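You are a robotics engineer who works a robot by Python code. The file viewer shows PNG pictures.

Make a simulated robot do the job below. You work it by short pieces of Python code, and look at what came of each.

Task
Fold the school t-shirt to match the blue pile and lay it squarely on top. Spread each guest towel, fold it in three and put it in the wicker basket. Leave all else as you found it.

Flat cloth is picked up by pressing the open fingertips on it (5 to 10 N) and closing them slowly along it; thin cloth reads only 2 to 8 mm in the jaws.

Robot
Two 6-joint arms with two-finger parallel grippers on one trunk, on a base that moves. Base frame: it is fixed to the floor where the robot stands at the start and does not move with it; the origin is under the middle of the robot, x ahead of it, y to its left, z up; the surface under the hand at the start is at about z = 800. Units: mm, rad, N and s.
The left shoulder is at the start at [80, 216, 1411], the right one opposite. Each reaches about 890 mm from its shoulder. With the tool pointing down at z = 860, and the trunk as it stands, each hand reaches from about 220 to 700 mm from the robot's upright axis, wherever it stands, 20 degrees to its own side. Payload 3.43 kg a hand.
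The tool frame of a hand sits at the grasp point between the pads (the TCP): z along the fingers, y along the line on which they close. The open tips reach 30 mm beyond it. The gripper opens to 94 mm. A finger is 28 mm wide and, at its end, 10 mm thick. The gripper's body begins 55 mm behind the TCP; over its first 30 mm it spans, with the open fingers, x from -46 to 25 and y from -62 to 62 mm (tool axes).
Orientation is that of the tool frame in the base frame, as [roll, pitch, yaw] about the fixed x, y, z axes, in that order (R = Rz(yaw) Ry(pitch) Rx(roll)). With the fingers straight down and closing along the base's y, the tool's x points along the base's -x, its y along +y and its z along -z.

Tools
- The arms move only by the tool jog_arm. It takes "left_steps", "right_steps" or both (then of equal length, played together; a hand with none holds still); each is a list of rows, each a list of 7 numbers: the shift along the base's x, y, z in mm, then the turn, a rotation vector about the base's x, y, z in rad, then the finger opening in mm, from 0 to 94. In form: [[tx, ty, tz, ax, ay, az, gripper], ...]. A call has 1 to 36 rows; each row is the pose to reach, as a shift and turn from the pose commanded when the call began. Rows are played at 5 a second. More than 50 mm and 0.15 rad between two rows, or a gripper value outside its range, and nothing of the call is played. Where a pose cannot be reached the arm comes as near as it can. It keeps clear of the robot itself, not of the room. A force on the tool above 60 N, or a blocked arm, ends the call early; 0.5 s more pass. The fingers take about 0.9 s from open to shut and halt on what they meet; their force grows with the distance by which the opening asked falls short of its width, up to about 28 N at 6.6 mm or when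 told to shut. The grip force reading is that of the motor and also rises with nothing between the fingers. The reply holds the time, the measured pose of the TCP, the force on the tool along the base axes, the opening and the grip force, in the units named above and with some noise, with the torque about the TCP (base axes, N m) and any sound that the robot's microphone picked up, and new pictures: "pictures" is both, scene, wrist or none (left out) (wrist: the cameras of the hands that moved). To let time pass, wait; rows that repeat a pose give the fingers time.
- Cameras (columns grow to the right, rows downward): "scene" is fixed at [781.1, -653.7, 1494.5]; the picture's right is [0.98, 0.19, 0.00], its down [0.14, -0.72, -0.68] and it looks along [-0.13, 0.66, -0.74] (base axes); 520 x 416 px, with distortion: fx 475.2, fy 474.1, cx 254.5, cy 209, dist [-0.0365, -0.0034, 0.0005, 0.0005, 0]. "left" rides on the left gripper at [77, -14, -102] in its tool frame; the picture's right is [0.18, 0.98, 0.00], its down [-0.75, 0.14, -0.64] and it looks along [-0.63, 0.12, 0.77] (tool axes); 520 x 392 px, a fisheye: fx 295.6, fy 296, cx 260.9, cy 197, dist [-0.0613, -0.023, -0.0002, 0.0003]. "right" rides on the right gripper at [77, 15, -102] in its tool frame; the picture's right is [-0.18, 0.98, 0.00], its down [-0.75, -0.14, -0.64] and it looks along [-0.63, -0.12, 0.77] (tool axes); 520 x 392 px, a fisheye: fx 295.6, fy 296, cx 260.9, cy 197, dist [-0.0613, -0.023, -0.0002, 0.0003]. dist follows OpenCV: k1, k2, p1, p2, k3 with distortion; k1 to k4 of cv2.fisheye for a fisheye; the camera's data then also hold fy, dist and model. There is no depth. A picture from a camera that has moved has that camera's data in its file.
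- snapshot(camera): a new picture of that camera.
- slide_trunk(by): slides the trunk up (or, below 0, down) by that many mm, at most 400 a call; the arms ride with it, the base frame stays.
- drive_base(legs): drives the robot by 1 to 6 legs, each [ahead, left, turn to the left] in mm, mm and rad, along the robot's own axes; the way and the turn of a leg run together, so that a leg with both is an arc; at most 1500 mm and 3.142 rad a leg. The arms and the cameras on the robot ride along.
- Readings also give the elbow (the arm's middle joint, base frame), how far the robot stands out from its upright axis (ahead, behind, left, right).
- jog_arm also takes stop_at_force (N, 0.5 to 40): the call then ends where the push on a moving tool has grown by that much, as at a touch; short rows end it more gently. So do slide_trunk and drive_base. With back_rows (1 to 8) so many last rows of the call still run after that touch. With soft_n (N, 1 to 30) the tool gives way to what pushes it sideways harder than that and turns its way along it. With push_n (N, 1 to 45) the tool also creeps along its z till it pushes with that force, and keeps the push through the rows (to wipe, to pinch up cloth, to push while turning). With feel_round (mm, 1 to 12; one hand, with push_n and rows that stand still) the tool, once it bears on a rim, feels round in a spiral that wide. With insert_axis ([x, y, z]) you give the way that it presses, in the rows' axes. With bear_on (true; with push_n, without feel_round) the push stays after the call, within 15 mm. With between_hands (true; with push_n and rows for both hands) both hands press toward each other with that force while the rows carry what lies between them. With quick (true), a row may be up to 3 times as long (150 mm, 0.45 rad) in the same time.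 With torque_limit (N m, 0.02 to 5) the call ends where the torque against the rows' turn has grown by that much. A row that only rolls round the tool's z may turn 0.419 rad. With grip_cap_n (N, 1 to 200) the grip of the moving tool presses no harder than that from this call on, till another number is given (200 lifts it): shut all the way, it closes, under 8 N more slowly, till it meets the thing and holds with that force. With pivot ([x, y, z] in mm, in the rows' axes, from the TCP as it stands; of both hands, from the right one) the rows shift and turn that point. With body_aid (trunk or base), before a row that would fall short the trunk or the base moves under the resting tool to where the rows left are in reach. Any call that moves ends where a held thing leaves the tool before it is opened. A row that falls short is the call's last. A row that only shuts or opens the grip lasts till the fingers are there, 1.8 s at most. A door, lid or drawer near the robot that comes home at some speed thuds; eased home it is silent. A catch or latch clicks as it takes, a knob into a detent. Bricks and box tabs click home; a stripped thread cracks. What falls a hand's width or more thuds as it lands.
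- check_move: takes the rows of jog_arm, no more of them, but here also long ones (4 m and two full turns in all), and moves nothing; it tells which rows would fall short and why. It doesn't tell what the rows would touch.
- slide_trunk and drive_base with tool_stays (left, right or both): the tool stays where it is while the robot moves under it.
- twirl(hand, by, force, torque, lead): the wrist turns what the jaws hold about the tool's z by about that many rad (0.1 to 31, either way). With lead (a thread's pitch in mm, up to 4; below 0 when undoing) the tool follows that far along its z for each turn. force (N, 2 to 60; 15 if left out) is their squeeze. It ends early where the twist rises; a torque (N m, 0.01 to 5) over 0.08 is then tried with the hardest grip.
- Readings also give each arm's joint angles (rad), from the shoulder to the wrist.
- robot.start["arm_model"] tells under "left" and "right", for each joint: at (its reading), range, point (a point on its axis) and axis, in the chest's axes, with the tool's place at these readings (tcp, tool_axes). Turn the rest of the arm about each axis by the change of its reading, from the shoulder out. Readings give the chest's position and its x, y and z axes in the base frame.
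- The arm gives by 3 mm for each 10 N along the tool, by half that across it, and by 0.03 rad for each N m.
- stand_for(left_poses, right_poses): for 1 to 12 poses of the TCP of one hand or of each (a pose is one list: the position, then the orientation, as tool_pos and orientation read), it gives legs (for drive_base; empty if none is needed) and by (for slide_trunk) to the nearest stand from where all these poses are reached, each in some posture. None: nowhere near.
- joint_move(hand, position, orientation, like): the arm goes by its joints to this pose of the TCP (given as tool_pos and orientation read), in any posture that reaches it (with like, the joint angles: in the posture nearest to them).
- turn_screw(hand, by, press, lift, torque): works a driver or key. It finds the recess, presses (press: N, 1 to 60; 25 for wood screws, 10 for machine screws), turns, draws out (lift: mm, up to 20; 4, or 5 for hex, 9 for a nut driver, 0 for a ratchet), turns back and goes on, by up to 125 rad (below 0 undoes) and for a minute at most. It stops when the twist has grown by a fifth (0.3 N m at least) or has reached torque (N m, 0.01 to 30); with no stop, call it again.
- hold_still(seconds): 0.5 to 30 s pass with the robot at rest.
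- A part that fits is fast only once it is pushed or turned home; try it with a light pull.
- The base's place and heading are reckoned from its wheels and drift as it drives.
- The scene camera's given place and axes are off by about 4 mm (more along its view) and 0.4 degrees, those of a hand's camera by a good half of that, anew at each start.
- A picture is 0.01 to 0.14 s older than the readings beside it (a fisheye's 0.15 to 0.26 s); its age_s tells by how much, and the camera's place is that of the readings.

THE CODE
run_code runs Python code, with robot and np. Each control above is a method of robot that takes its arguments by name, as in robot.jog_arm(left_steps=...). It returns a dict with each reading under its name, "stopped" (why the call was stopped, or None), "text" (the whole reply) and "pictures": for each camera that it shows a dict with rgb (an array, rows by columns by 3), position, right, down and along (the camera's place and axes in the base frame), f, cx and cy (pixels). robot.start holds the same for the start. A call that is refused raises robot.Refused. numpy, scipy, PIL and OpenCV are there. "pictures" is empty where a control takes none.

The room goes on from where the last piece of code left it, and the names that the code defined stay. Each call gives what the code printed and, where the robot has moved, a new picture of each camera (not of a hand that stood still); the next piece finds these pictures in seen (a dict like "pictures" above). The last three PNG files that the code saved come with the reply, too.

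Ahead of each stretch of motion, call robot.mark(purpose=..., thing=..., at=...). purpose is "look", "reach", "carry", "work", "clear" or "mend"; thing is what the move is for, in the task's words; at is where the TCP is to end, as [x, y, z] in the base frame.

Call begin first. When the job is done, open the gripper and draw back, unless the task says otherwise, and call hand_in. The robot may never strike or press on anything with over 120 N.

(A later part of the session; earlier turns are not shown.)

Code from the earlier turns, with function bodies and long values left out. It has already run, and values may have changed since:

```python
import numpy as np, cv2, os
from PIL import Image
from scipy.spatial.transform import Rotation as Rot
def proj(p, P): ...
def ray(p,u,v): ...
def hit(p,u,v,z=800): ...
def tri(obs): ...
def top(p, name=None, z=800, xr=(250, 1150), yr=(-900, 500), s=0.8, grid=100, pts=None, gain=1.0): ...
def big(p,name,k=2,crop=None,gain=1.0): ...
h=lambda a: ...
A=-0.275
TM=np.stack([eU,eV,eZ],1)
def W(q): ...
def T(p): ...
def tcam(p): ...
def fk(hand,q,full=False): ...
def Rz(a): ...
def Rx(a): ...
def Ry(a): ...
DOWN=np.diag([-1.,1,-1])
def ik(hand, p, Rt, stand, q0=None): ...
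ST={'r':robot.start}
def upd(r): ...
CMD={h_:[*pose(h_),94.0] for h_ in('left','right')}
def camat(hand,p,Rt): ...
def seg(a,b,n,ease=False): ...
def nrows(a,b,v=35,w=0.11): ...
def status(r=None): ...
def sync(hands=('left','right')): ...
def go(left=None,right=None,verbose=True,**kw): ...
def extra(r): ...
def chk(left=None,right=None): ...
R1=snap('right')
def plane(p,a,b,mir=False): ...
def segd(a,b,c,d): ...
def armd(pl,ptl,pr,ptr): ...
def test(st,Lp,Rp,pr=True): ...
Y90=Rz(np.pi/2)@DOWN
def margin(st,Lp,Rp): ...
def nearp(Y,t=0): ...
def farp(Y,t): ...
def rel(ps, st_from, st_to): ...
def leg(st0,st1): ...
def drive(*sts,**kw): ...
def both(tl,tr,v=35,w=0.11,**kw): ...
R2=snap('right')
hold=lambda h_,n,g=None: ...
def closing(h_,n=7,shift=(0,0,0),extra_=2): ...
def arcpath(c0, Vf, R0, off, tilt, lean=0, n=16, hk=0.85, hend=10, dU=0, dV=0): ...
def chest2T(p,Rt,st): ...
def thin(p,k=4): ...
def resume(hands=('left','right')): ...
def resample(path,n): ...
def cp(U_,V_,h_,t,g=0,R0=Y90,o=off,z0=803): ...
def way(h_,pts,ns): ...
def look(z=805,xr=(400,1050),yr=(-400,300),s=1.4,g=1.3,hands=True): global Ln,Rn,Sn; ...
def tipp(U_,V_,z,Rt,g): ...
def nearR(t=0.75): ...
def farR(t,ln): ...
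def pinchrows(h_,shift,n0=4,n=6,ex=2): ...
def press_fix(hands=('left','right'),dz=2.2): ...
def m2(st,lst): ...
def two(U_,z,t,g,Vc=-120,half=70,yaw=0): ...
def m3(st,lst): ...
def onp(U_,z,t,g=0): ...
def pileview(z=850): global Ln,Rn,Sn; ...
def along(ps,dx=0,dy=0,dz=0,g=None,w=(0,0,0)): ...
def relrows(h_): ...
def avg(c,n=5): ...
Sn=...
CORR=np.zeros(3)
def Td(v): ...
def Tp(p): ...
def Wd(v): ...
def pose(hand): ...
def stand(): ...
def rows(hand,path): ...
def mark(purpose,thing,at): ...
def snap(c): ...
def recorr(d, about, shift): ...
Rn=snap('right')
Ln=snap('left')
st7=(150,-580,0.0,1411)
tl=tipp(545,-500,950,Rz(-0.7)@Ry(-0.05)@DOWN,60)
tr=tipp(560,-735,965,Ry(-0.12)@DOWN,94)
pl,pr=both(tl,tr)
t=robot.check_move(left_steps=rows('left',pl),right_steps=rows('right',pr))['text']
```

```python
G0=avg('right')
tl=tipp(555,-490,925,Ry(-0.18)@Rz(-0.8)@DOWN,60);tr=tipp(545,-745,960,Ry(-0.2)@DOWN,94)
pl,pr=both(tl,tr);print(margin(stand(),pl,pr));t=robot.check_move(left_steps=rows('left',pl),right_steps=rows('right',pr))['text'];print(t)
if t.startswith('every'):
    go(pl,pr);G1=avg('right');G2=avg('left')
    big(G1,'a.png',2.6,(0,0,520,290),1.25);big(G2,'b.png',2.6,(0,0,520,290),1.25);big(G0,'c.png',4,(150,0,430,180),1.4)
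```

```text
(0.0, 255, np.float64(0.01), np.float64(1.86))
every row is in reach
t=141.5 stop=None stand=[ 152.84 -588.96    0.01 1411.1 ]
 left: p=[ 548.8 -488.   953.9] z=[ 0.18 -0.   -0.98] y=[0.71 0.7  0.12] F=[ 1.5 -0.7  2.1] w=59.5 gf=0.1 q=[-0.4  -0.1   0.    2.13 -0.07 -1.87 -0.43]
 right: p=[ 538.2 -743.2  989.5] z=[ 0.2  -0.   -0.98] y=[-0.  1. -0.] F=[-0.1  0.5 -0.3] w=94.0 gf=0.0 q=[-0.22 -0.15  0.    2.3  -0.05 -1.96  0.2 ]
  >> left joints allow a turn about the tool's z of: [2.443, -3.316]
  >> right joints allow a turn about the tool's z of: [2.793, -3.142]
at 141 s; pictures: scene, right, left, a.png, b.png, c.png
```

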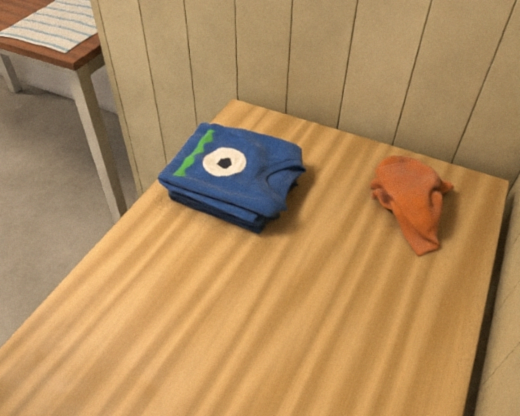

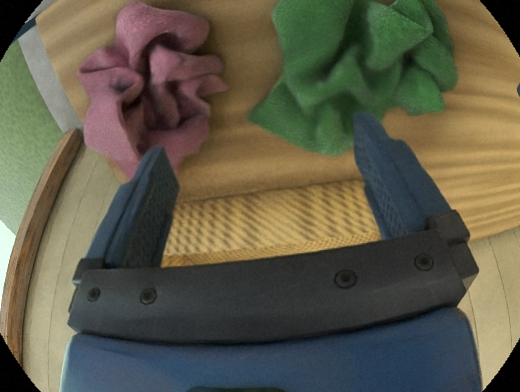

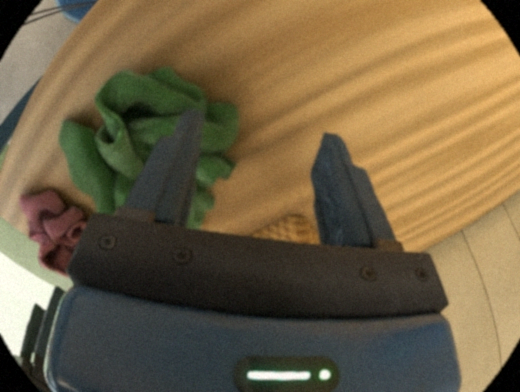

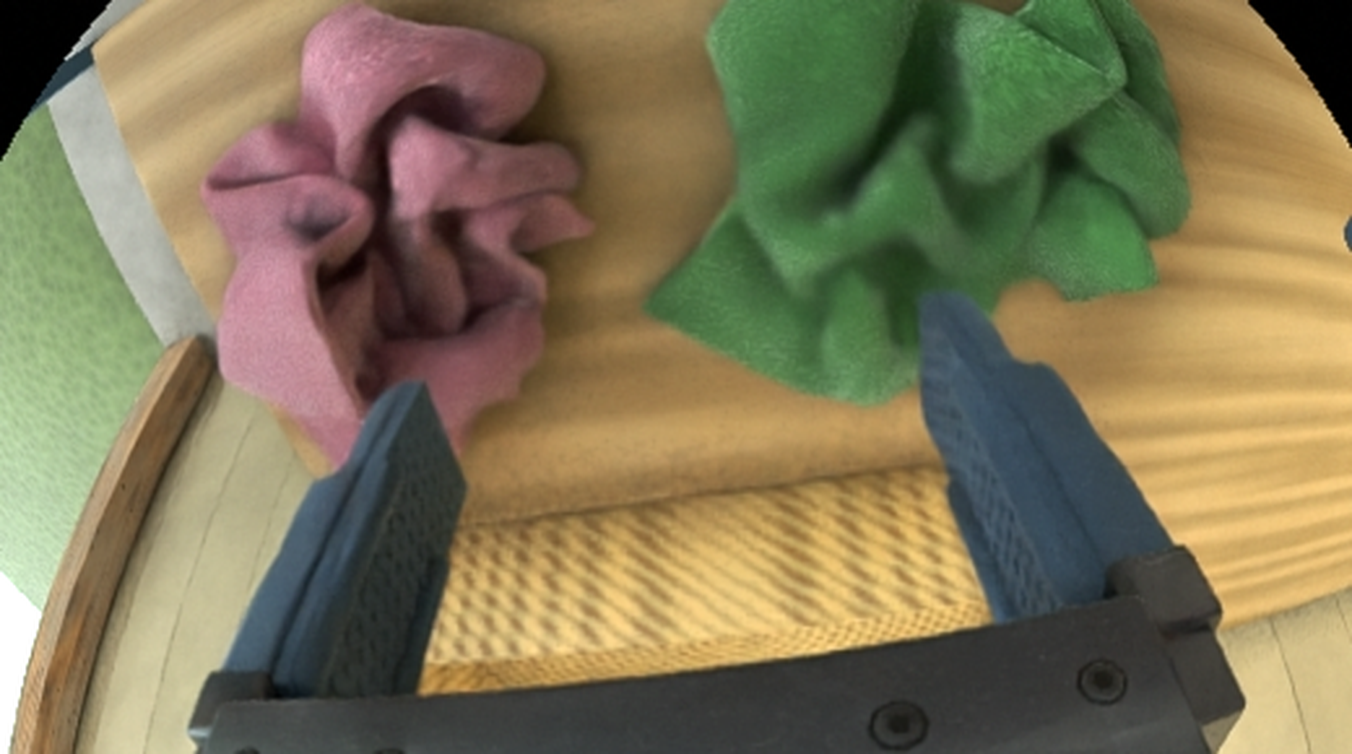

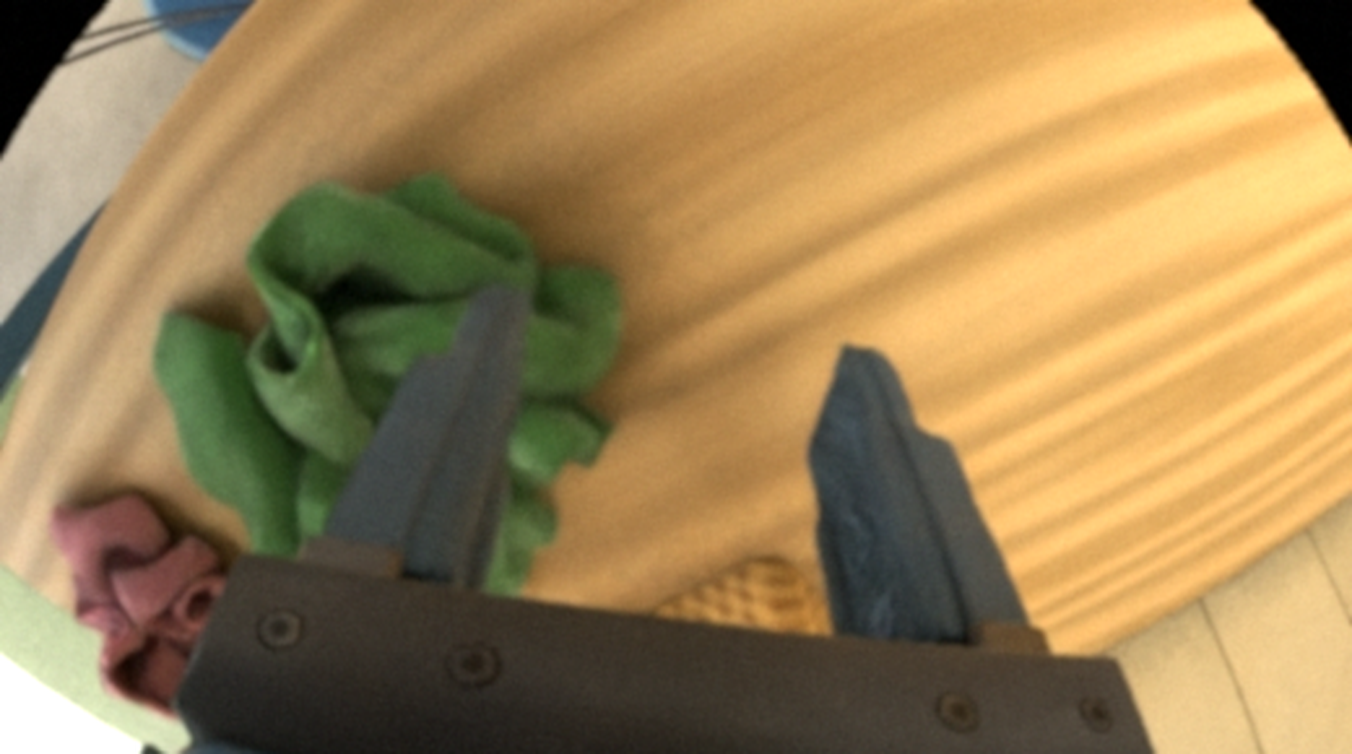

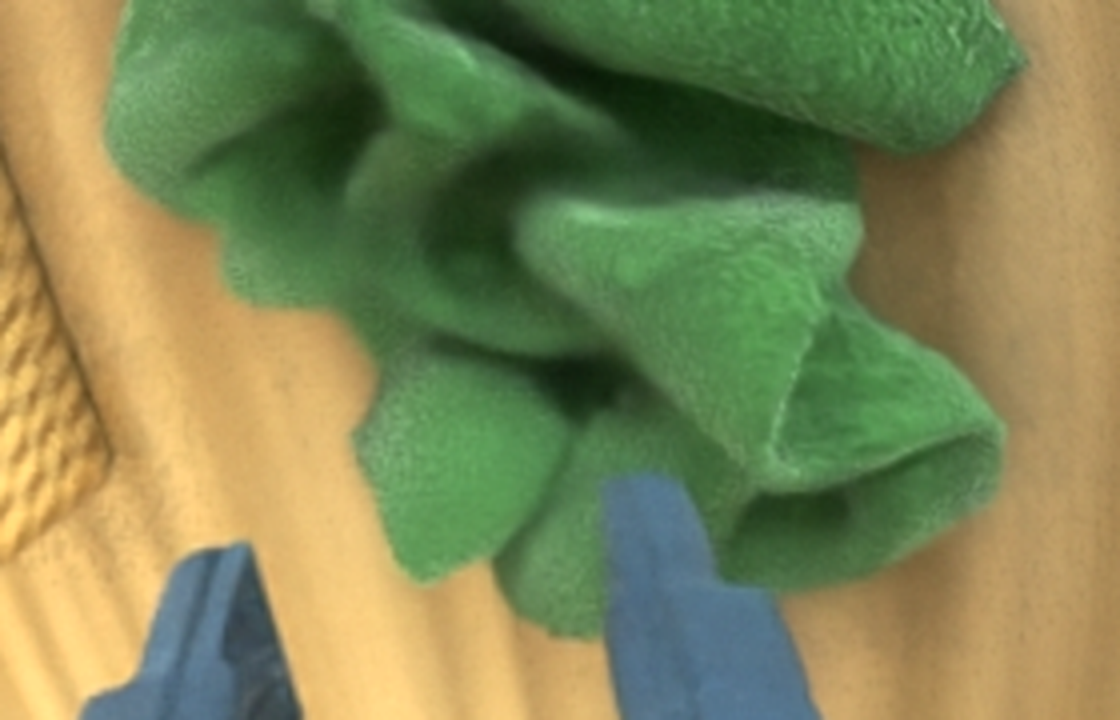

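```python
row=[]
for c in(G1,G0):
    top(c,'a.png',z=810,xr=(430,800),yr=(-800,-480),s=2,grid=50,gain=1.4);row.append(np.array(Image.open('a.png')))
Image.fromarray(np.hstack(row)).save('a.png')
big(G1,'b.png',6,(235,0,470,170),1.5);big(G1,'c.png',6,(65,0,240,190),1.4)
```

```text
at 141 s; pictures: a.png, b.png, c.png
```

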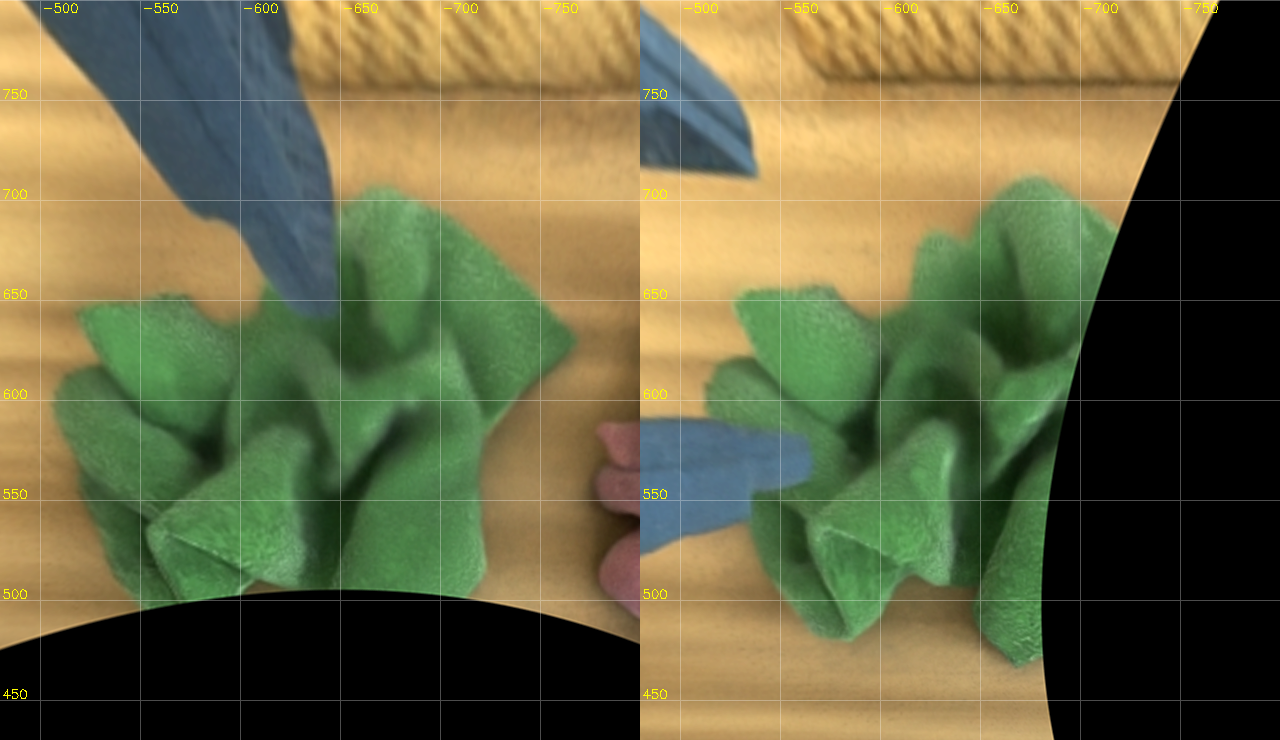

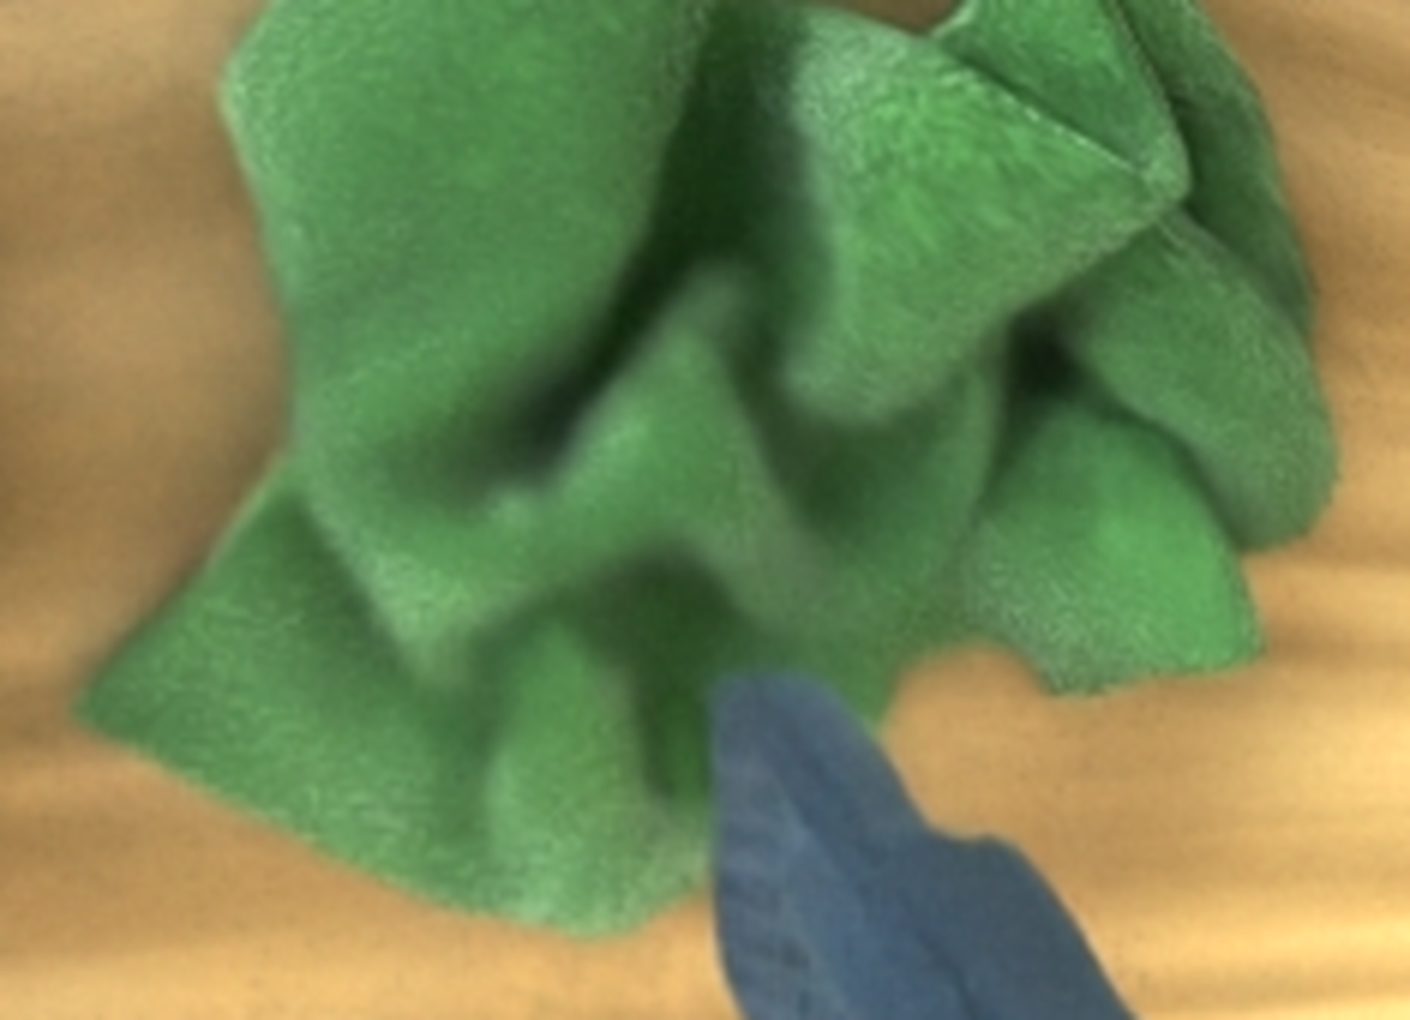

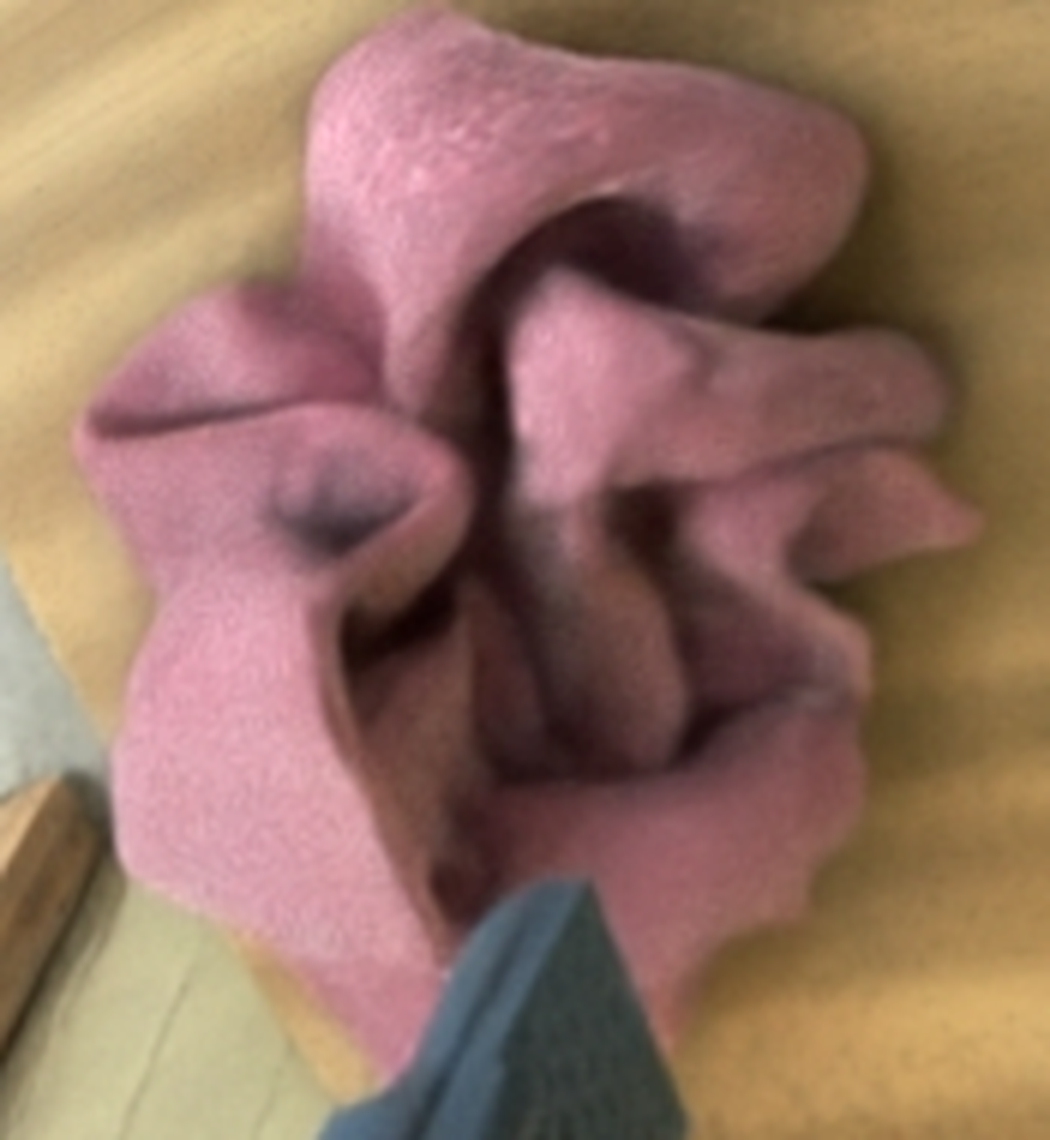

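```python
print('C2 tip',tri([(G1,445,109),(G0,257,145.5)]))
print('C2 tip w/ left a',tri([(G1,445,109),(G0,257,145.5),(G2,235.4,164.6)]))
print('C2 tip w/ left b',tri([(G1,445,109),(G0,257,145.5),(G2,227.7,179)]))
print('C2 other',tri([(G1,409,115),(G0,238,108)]))
print('near pt',hit(G0,406,15,805),'C1',hit(G1,247.5,118,803))
ims=[]
for c,cr in((G2,(185,135,255,215)),(R1,(235,108,305,188)),(G1,(385,50,455,130)),(G0,(225,75,295,155))):
    a=c['rgb'][cr[1]:cr[3],cr[0]:cr[2]];ims.append(cv2.resize(np.clip(a*1.45,0,255).astype(np.uint8),None,fx=7,fy=7,interpolation=cv2.INTER_LANCZOS4))
Image.fromarray(np.vstack([np.hstack(ims[:2]),np.hstack(ims[2:])])).save('a.png')
```

```text
C2 tip (array([ 594.85299798, -569.68382569,  873.01779336]), [1.2863225921638832, 1.2863225921638006])
C2 tip w/ left a (array([ 616.05383495, -548.84932124,  844.50569137]), [2.529694754312856, 2.0922148508869416, 2.157779393412407])
C2 tip w/ left b (array([ 609.99289975, -556.55563009,  856.33094344]), [1.5379849466248874, 2.7542559690463833, 3.0288522740041004])
C2 other (array([ 627.88348738, -592.04720949,  841.03914707]), [0.5882006237789738, 0.5882006237788854])
near pt [ 466.96055755 -667.72105921  805.        ] C1 [ 634.237495   -768.59833283  803.        ]
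at 141 s; pictures: a.png
```

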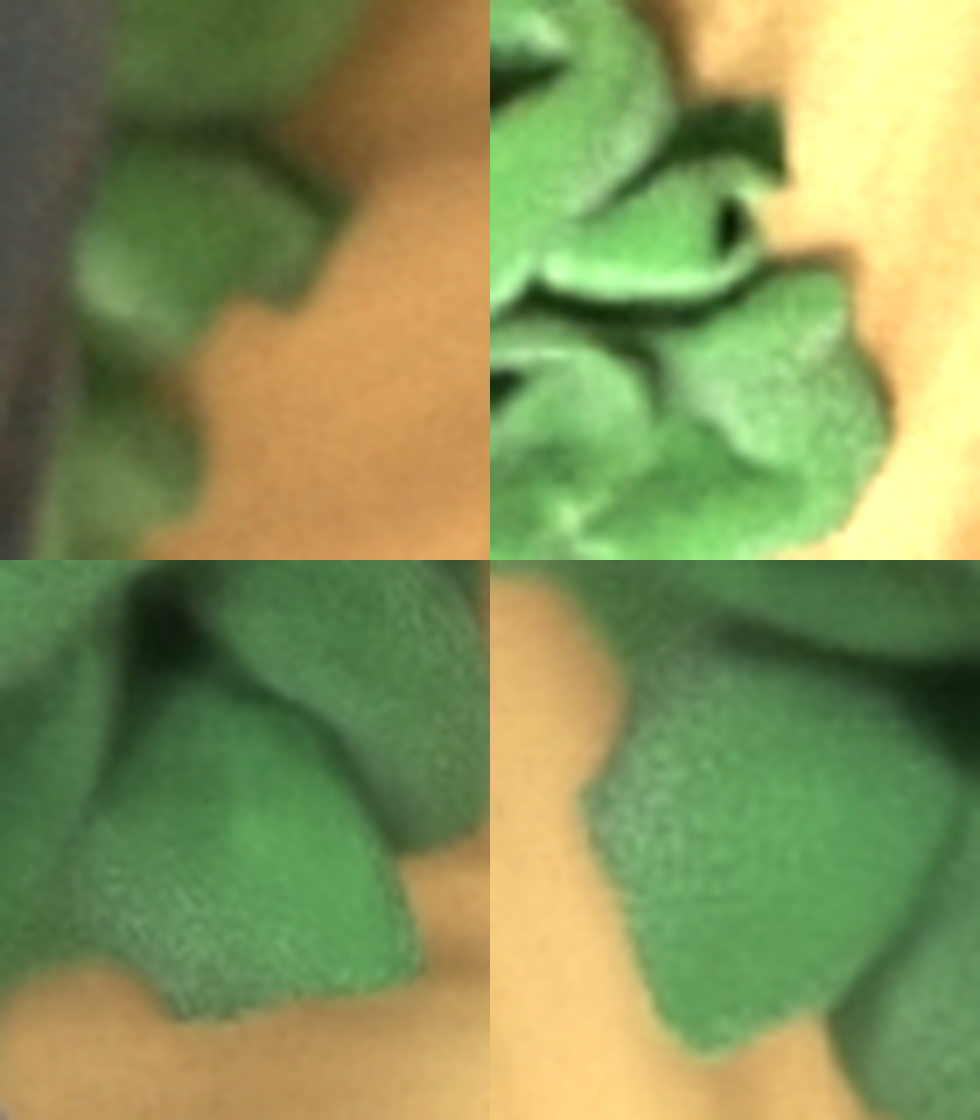

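```python
sync()
k=[tipp(635,-741,860,DOWN,34),tipp(635,-741,808,DOWN,34)]
pr=way('right',k,[6,4])
mark('reach','guest towel (green)',pr[-1][0]);go(right=pr,verbose=False)
Rn=snap('right');big(Rn,'a.png',2,None,1.3)
print(robot.check_move(right_steps=rows('right',[tipp(640,-640,1400,Ry(-1.1)@Y90,0)]))['text'])
```

```text
right hand would fall short: row 1 (row 1: joint 5 at its end (1 is at the shoulder); short by 339.0 mm and 1.065 rad; no clear posture reaches the last pose from here; it does with the base -100.0 mm ahead and 0.0 to the left; it does with the tool turned by [-0.122, -0.157, -0.157] rad about the base axes; with body_aid the robot looks for a place from which the rows are in reach)
at 144 s; pictures: scene, right, a.png
```

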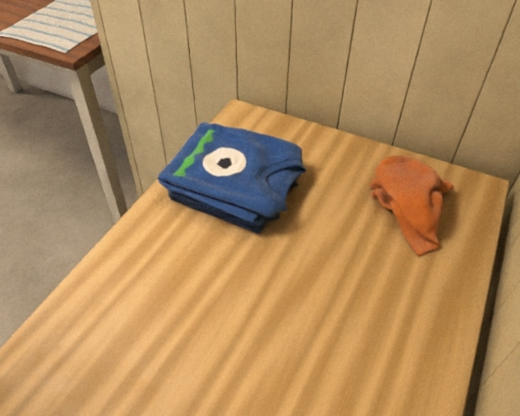

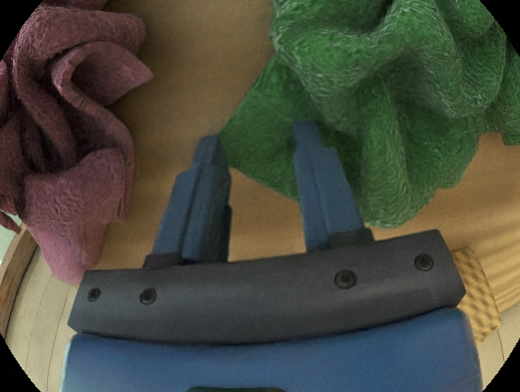

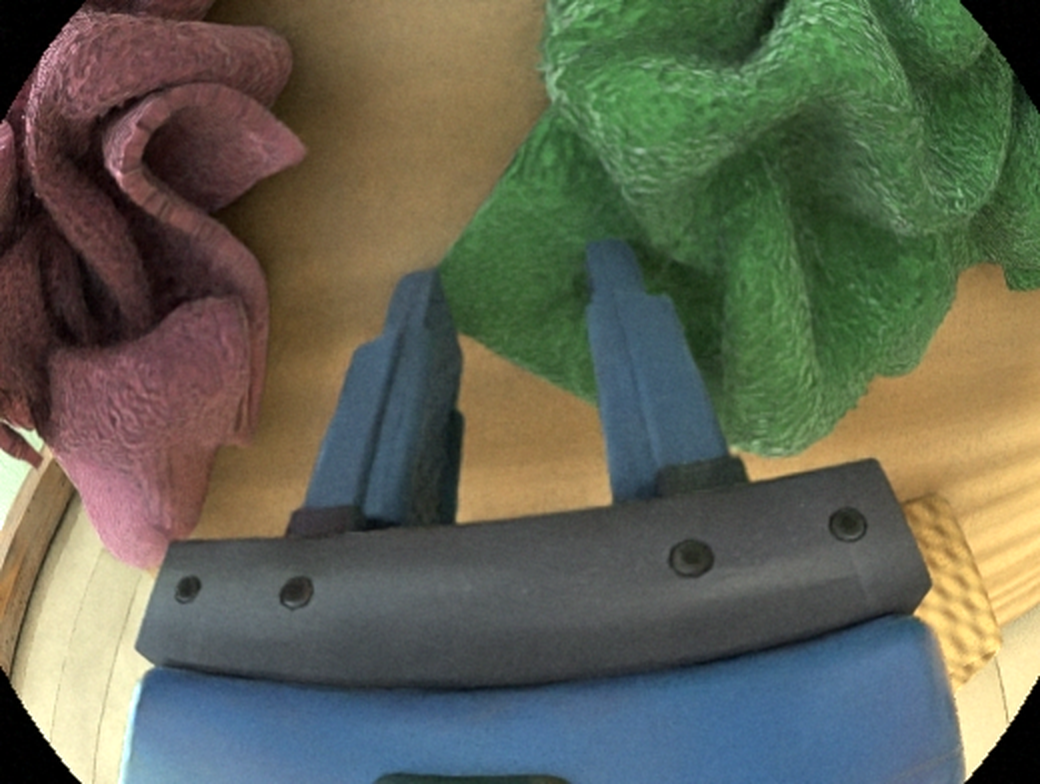

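```python
PK0=avg('right')
CMD_=CMD['right']
pr=[[CMD_[0]+np.array([0,3,0.]),DOWN,34]]*4+[[CMD_[0]+np.array([0,3+8*i/6,0.]),DOWN,34*(1-i/6)] for i in range(1,7)];pr+=[pr[-1]]*2
mark('work','guest towel (green)',pr[-1][0]);go(right=pr,push_n=7)
Rn=snap('right');big(Rn,'a.png',2,None,1.3)
for U_,z,t in[(650,1000,0.35),(680,1200,0.85),(720,1400,1.35),(760,1400,1.2),(700,1400,1.5)]:
    p=tipp(U_,-640,z,Ry(-t)@Y90,0);q,e,_=ik('right',p[0],p[1],stand());print(U_,z,t,q.round(2),round(e))
```

```text
t=147.5 stop=None stand=[ 152.94 -588.94    0.01 1411.1 ]
 left: p=[ 548.5 -488.   954. ] z=[ 0.18 -0.   -0.98] y=[0.71 0.7  0.12] F=[ 1.4 -1.3  2. ] w=59.5 gf=0.1 q=[-0.4  -0.1   0.    2.13 -0.07 -1.87 -0.43]
 right: p=[ 635.7 -729.2  834.4] z=[ 0.01  0.   -1.  ] y=[0. 1. 0.] F=[ 0.1 -1.4  7.5] w=0.0 gf=22.1 q=[-0.18  0.13  0.    1.5  -0.   -1.62  0.18]
  >> right joints allow a turn about the tool's z of: [2.793, -3.142]
650 1000 0.35 [-0.45  0.17  0.    2.05 -0.16 -1.89 -1.19] 0
680 1200 0.85 [-0.54  0.33  0.    2.39 -0.43 -1.92 -1.34] 0
720 1400 1.35 [-0.56  0.62  0.    2.44 -0.56 -1.72 -1.53] 0
760 1400 1.2 [-0.48  0.76  0.    2.27 -0.47 -1.84 -1.52] 0
700 1400 1.5 [-0.61  0.48  0.    2.51 -0.62 -1.52 -1.49] 0
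at 148 s; pictures: scene, right, a.png
```

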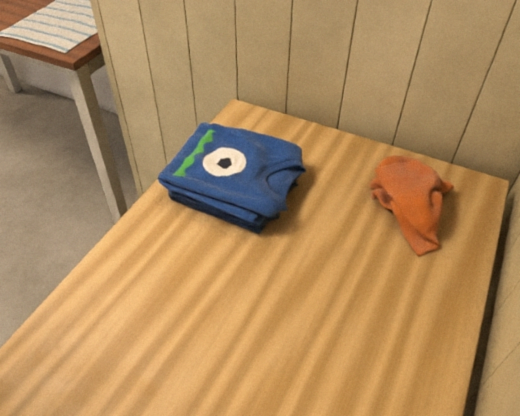

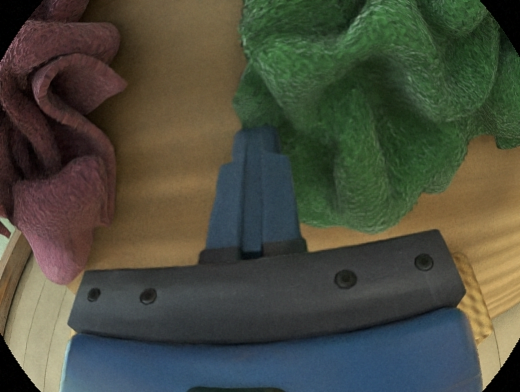

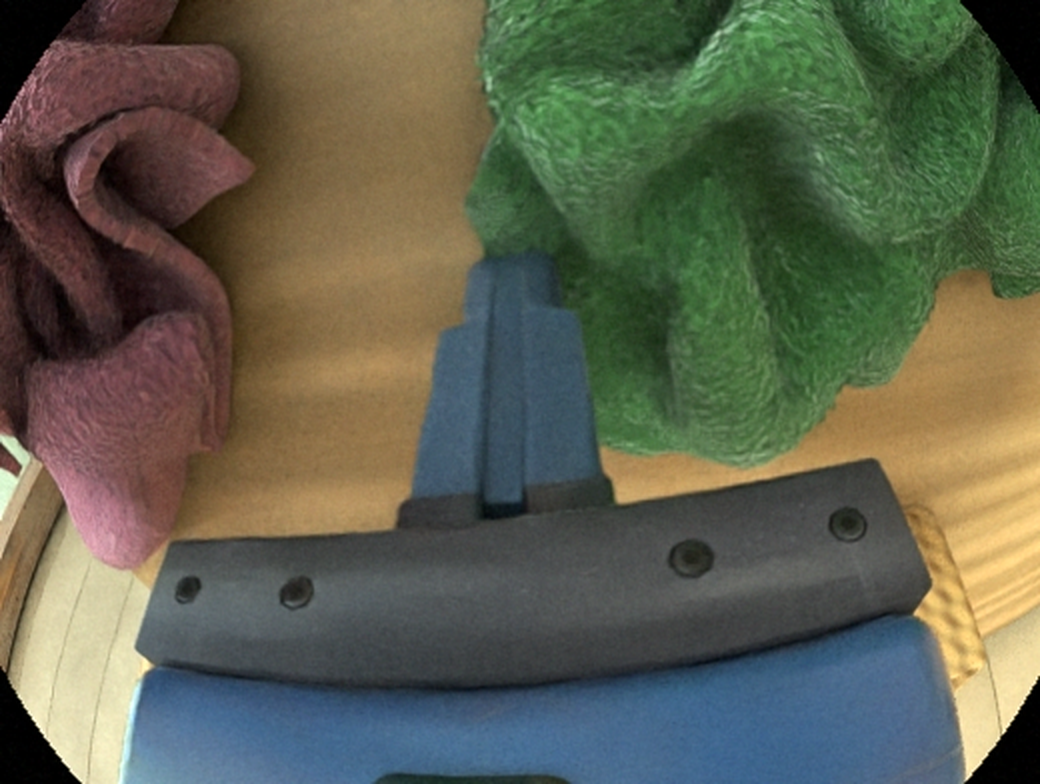

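```python
press_fix(['right'])
pr=way('right',[tipp(635,-732,850,DOWN,0)],[3])
mark('work','guest towel (green)',pr[-1][0]);go(right=pr)
Rn=snap('right');big(Rn,'a.png',2,None,1.3)
top(Rn,'b.png',z=804,xr=(550,730),yr=(-820,-640),s=4,grid=20,gain=1.4)
```

```text
t=148.3 stop=stopped in row 3 (right hand): the held thing left the tool; the commanded pose is now the measured one stand=[ 152.94 -588.94    0.01 1411.  ]
 left: p=[ 548.7 -488.   954.1] z=[ 0.18 -0.   -0.98] y=[0.71 0.7  0.12] F=[ 1.7 -1.3  2.3] w=59.5 gf=0.1 q=[-0.4  -0.1   0.    2.13 -0.07 -1.87 -0.43]
 right: p=[ 634.  -732.2  871.7] z=[-0.01  0.   -1.  ] y=[0. 1. 0.] F=[0.1 1.3 0. ] w=0.0 gf=22.3 q=[-0.17  0.14  0.    1.61  0.   -1.76  0.18]
  >> right joints allow a turn about the tool's z of: [2.793, -3.142]
  >> stopped in row 3 (right hand): the held thing left the tool; the commanded pose is now the measured one
at 148 s; pictures: scene, right, a.png, b.png
```

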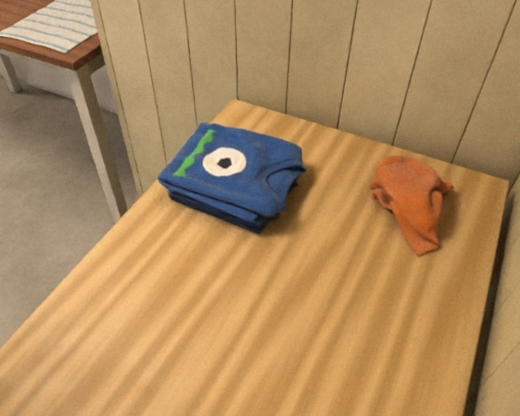

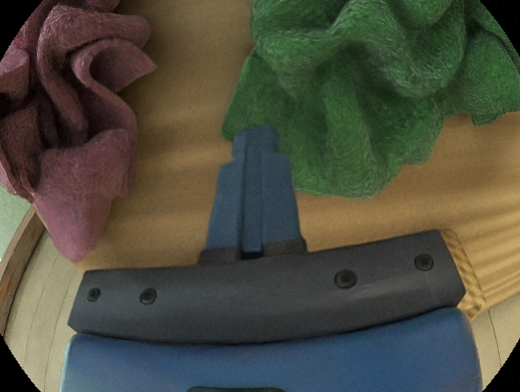

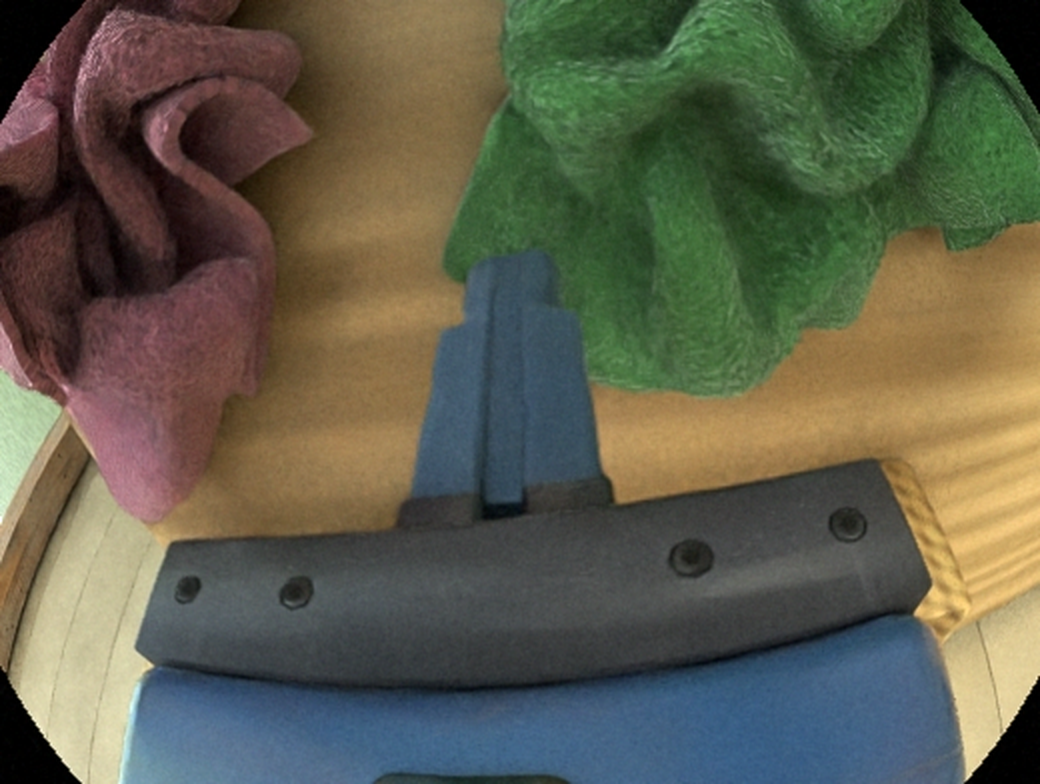

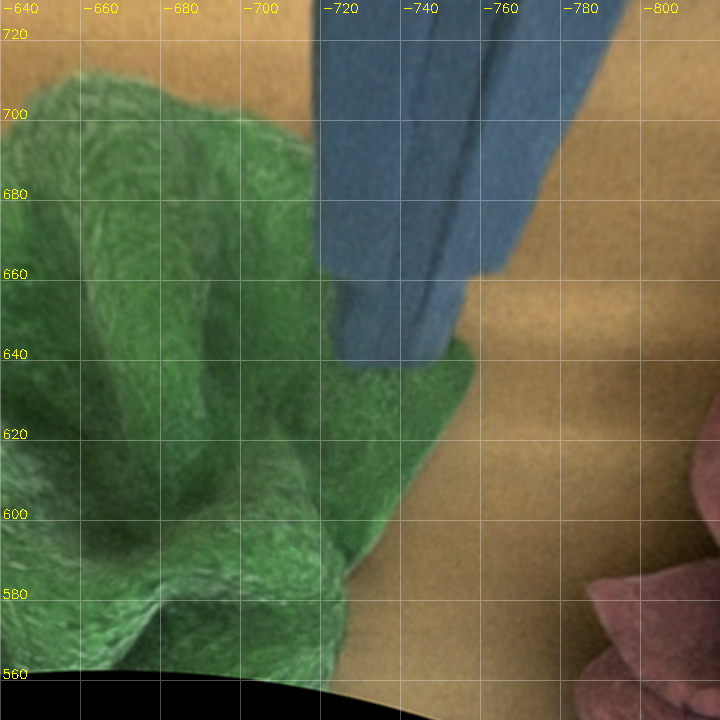

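```python
sync();CMD['right'][2]=0
k=[tipp(639,-738,850,Y90,48),tipp(639,-736,809,Y90,48)]
pr=way('right',k,[11,3])
mark('mend','guest towel (green)',pr[-1][0]);go(right=pr,verbose=False)
Rn=snap('right');big(Rn,'a.png',2,None,1.3)
go(right=pinchrows('right',(0,0,0),n0=4,n=9),push_n=8)
Rn=snap('right');big(Rn,'b.png',2,None,1.3)
```

```text
t=159.9 stop=None stand=[ 152.84 -588.96    0.01 1411.1 ]
 left: p=[ 548.3 -488.   954.1] z=[ 0.18 -0.   -0.98] y=[0.71 0.7  0.12] F=[ 1.8 -1.4  2.2] w=59.5 gf=0.1 q=[-0.4  -0.1   0.    2.13 -0.07 -1.87 -0.43]
 right: p=[ 639.8 -736.   833.8] z=[ 0. -0. -1.] y=[-1.  0. -0.] F=[-1.9 -2.9  7.9] w=7.0 gf=7.4 q=[-0.16  0.15  0.    1.48 -0.   -1.62 -1.4 ]
  >> right joints allow a turn about the tool's z of: [4.363, -1.571]
at 160 s; pictures: scene, right, a.png, b.png
```

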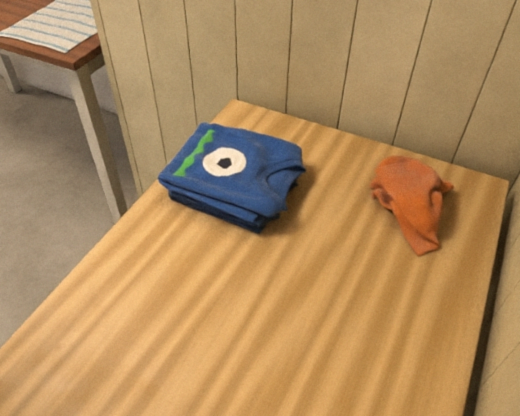

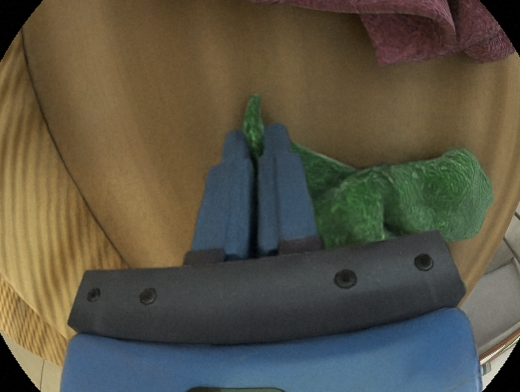

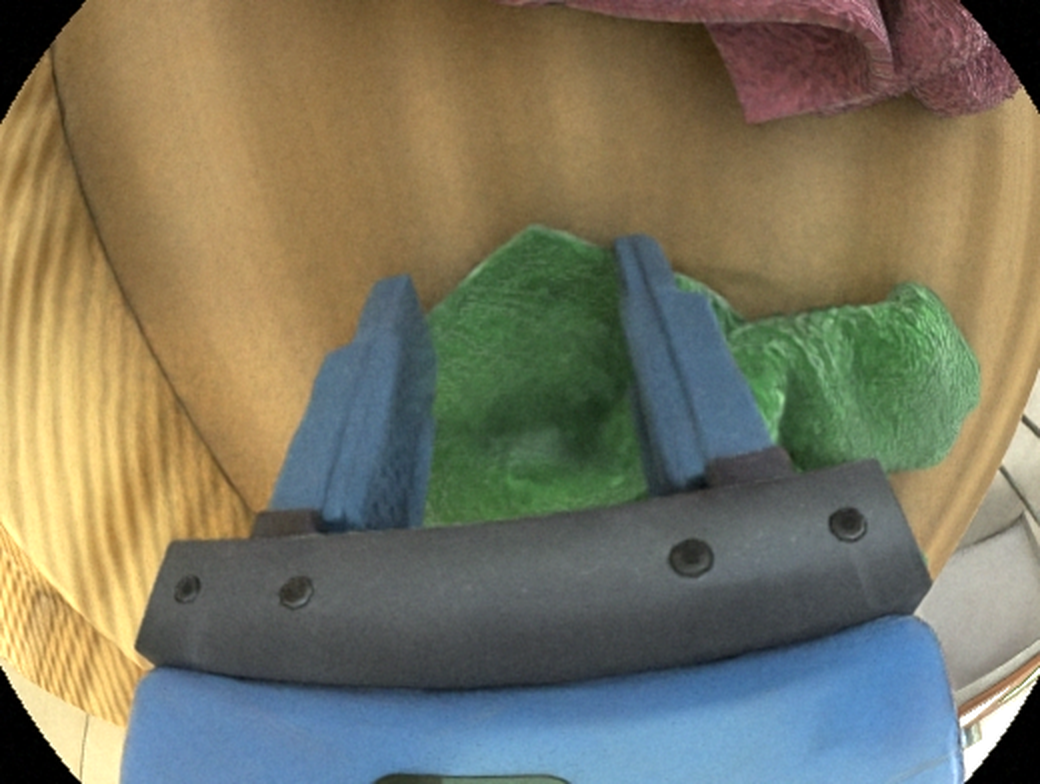

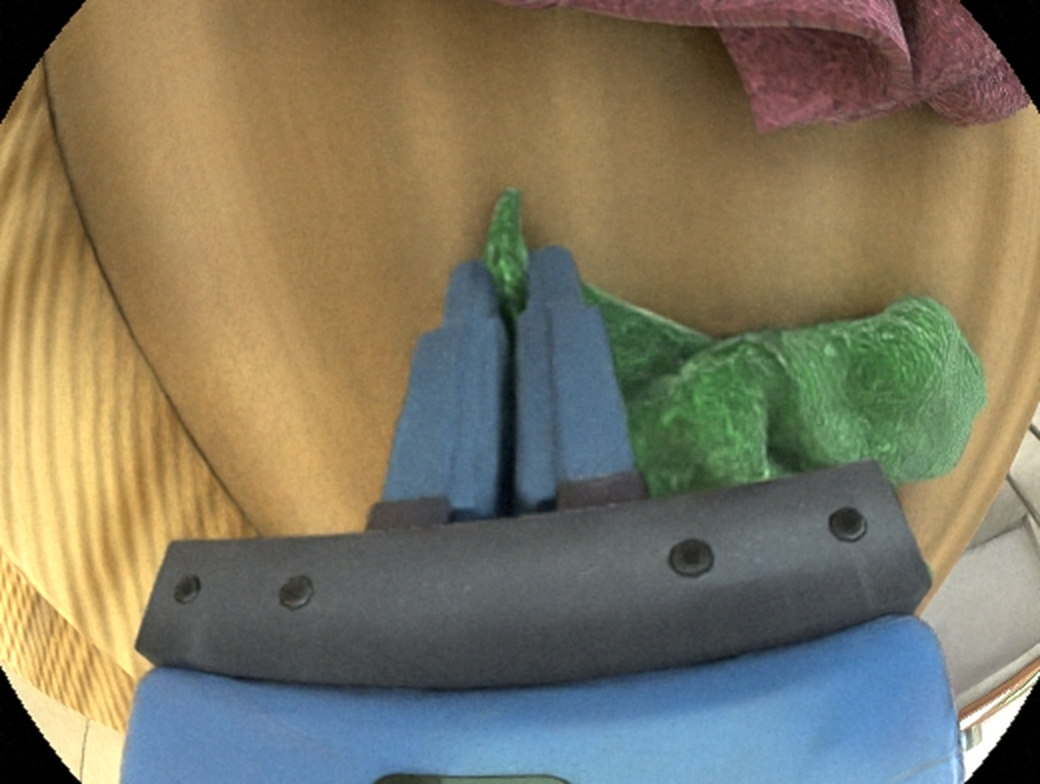

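```python
press_fix(['right'])
k=[tipp(635,-690,900,Ry(-0.1)@Y90,0),tipp(645,-650,1020,Ry(-0.42)@Y90,0),tipp(680,-640,1200,Ry(-0.88)@Y90,0),tipp(722,-640,1400,Ry(-1.35)@Y90,0)]
pr=way('right',k,[4,4,6,6])
t=robot.check_move(right_steps=rows('right',pr))['text'];print(t)
if t.startswith('every'):
    mark('work','guest towel (green)',pr[-1][0]);go(right=pr)
    Rn=snap('right');Ln=snap('left');big(Rn,'a.png',2,None,1.3)
```

```text
every row is in reach
t=164.9 stop=None stand=[ 152.84 -588.96    0.01 1411.1 ]
 left: p=[ 549.1 -488.   953.8] z=[ 0.18 -0.01 -0.98] y=[0.71 0.7  0.12] F=[ 1.6 -1.   1.7] w=59.5 gf=0.1 q=[-0.4  -0.1   0.    2.13 -0.07 -1.87 -0.43]
 right: p=[ 692.  -639.9 1405.7] z=[ 0.97  0.   -0.23] y=[-0.23 -0.   -0.97] F=[ 0.9 -2.1 -0.9] w=6.3 gf=4.9 q=[-0.56  0.62  0.    2.44 -0.55 -1.74 -1.53]
  >> right joints allow a turn about the tool's z of: [4.538, -1.396]
at 165 s; pictures: scene, right, a.png
```

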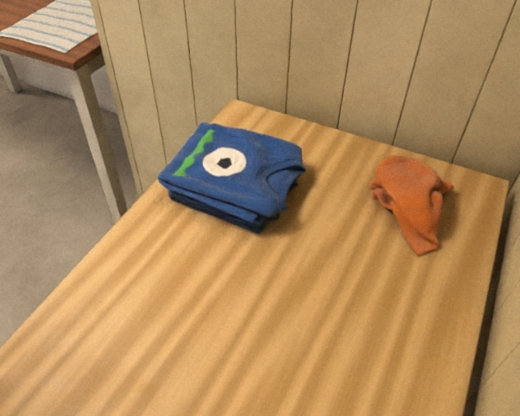

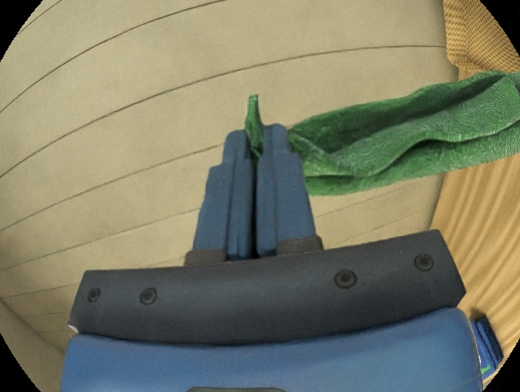

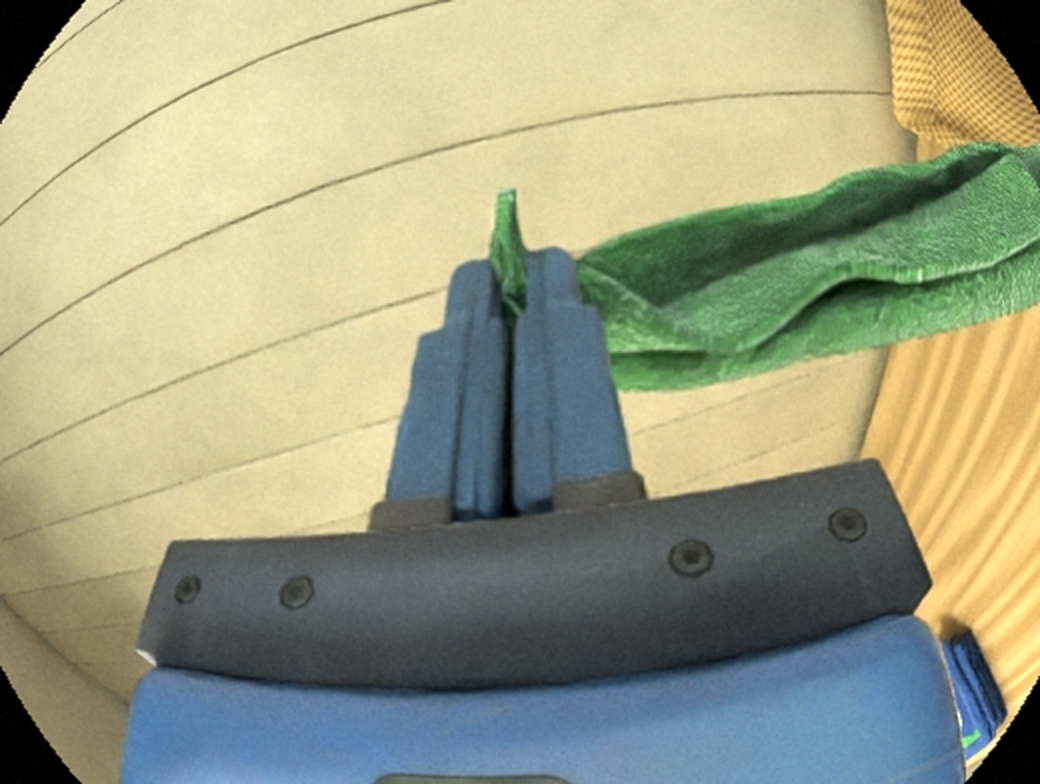

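```python
st8=(150,-20,0.0,1411)
mark('carry','guest towel (green)',rel(CMD['right'],stand(),st8)[0])
drive(st8)
Sn=avg('scene');Ln=snap('left');Rn=snap('right');big(Sn,'a.png',2.6,None,1.3)
```

```text
t=168.5 stop=None stand=[ 155.88  -16.55    0.   1411.1 ]
 left: p=[548.8  82.2 953.6] z=[ 0.18 -0.01 -0.98] y=[0.71 0.69 0.12] F=[ 1.9 -0.4  1.1] w=59.5 gf=0.0 q=[-0.4  -0.1   0.    2.13 -0.07 -1.87 -0.43]
 right: p=[ 691.3  -69.2 1405.8] z=[ 0.97 -0.   -0.23] y=[-0.23 -0.01 -0.97] F=[ 0.3 -1.1 -1.7] w=6.3 gf=5.3 q=[-0.56  0.62  0.    2.44 -0.56 -1.73 -1.53]
at 169 s; pictures: scene, right, left, a.png
```

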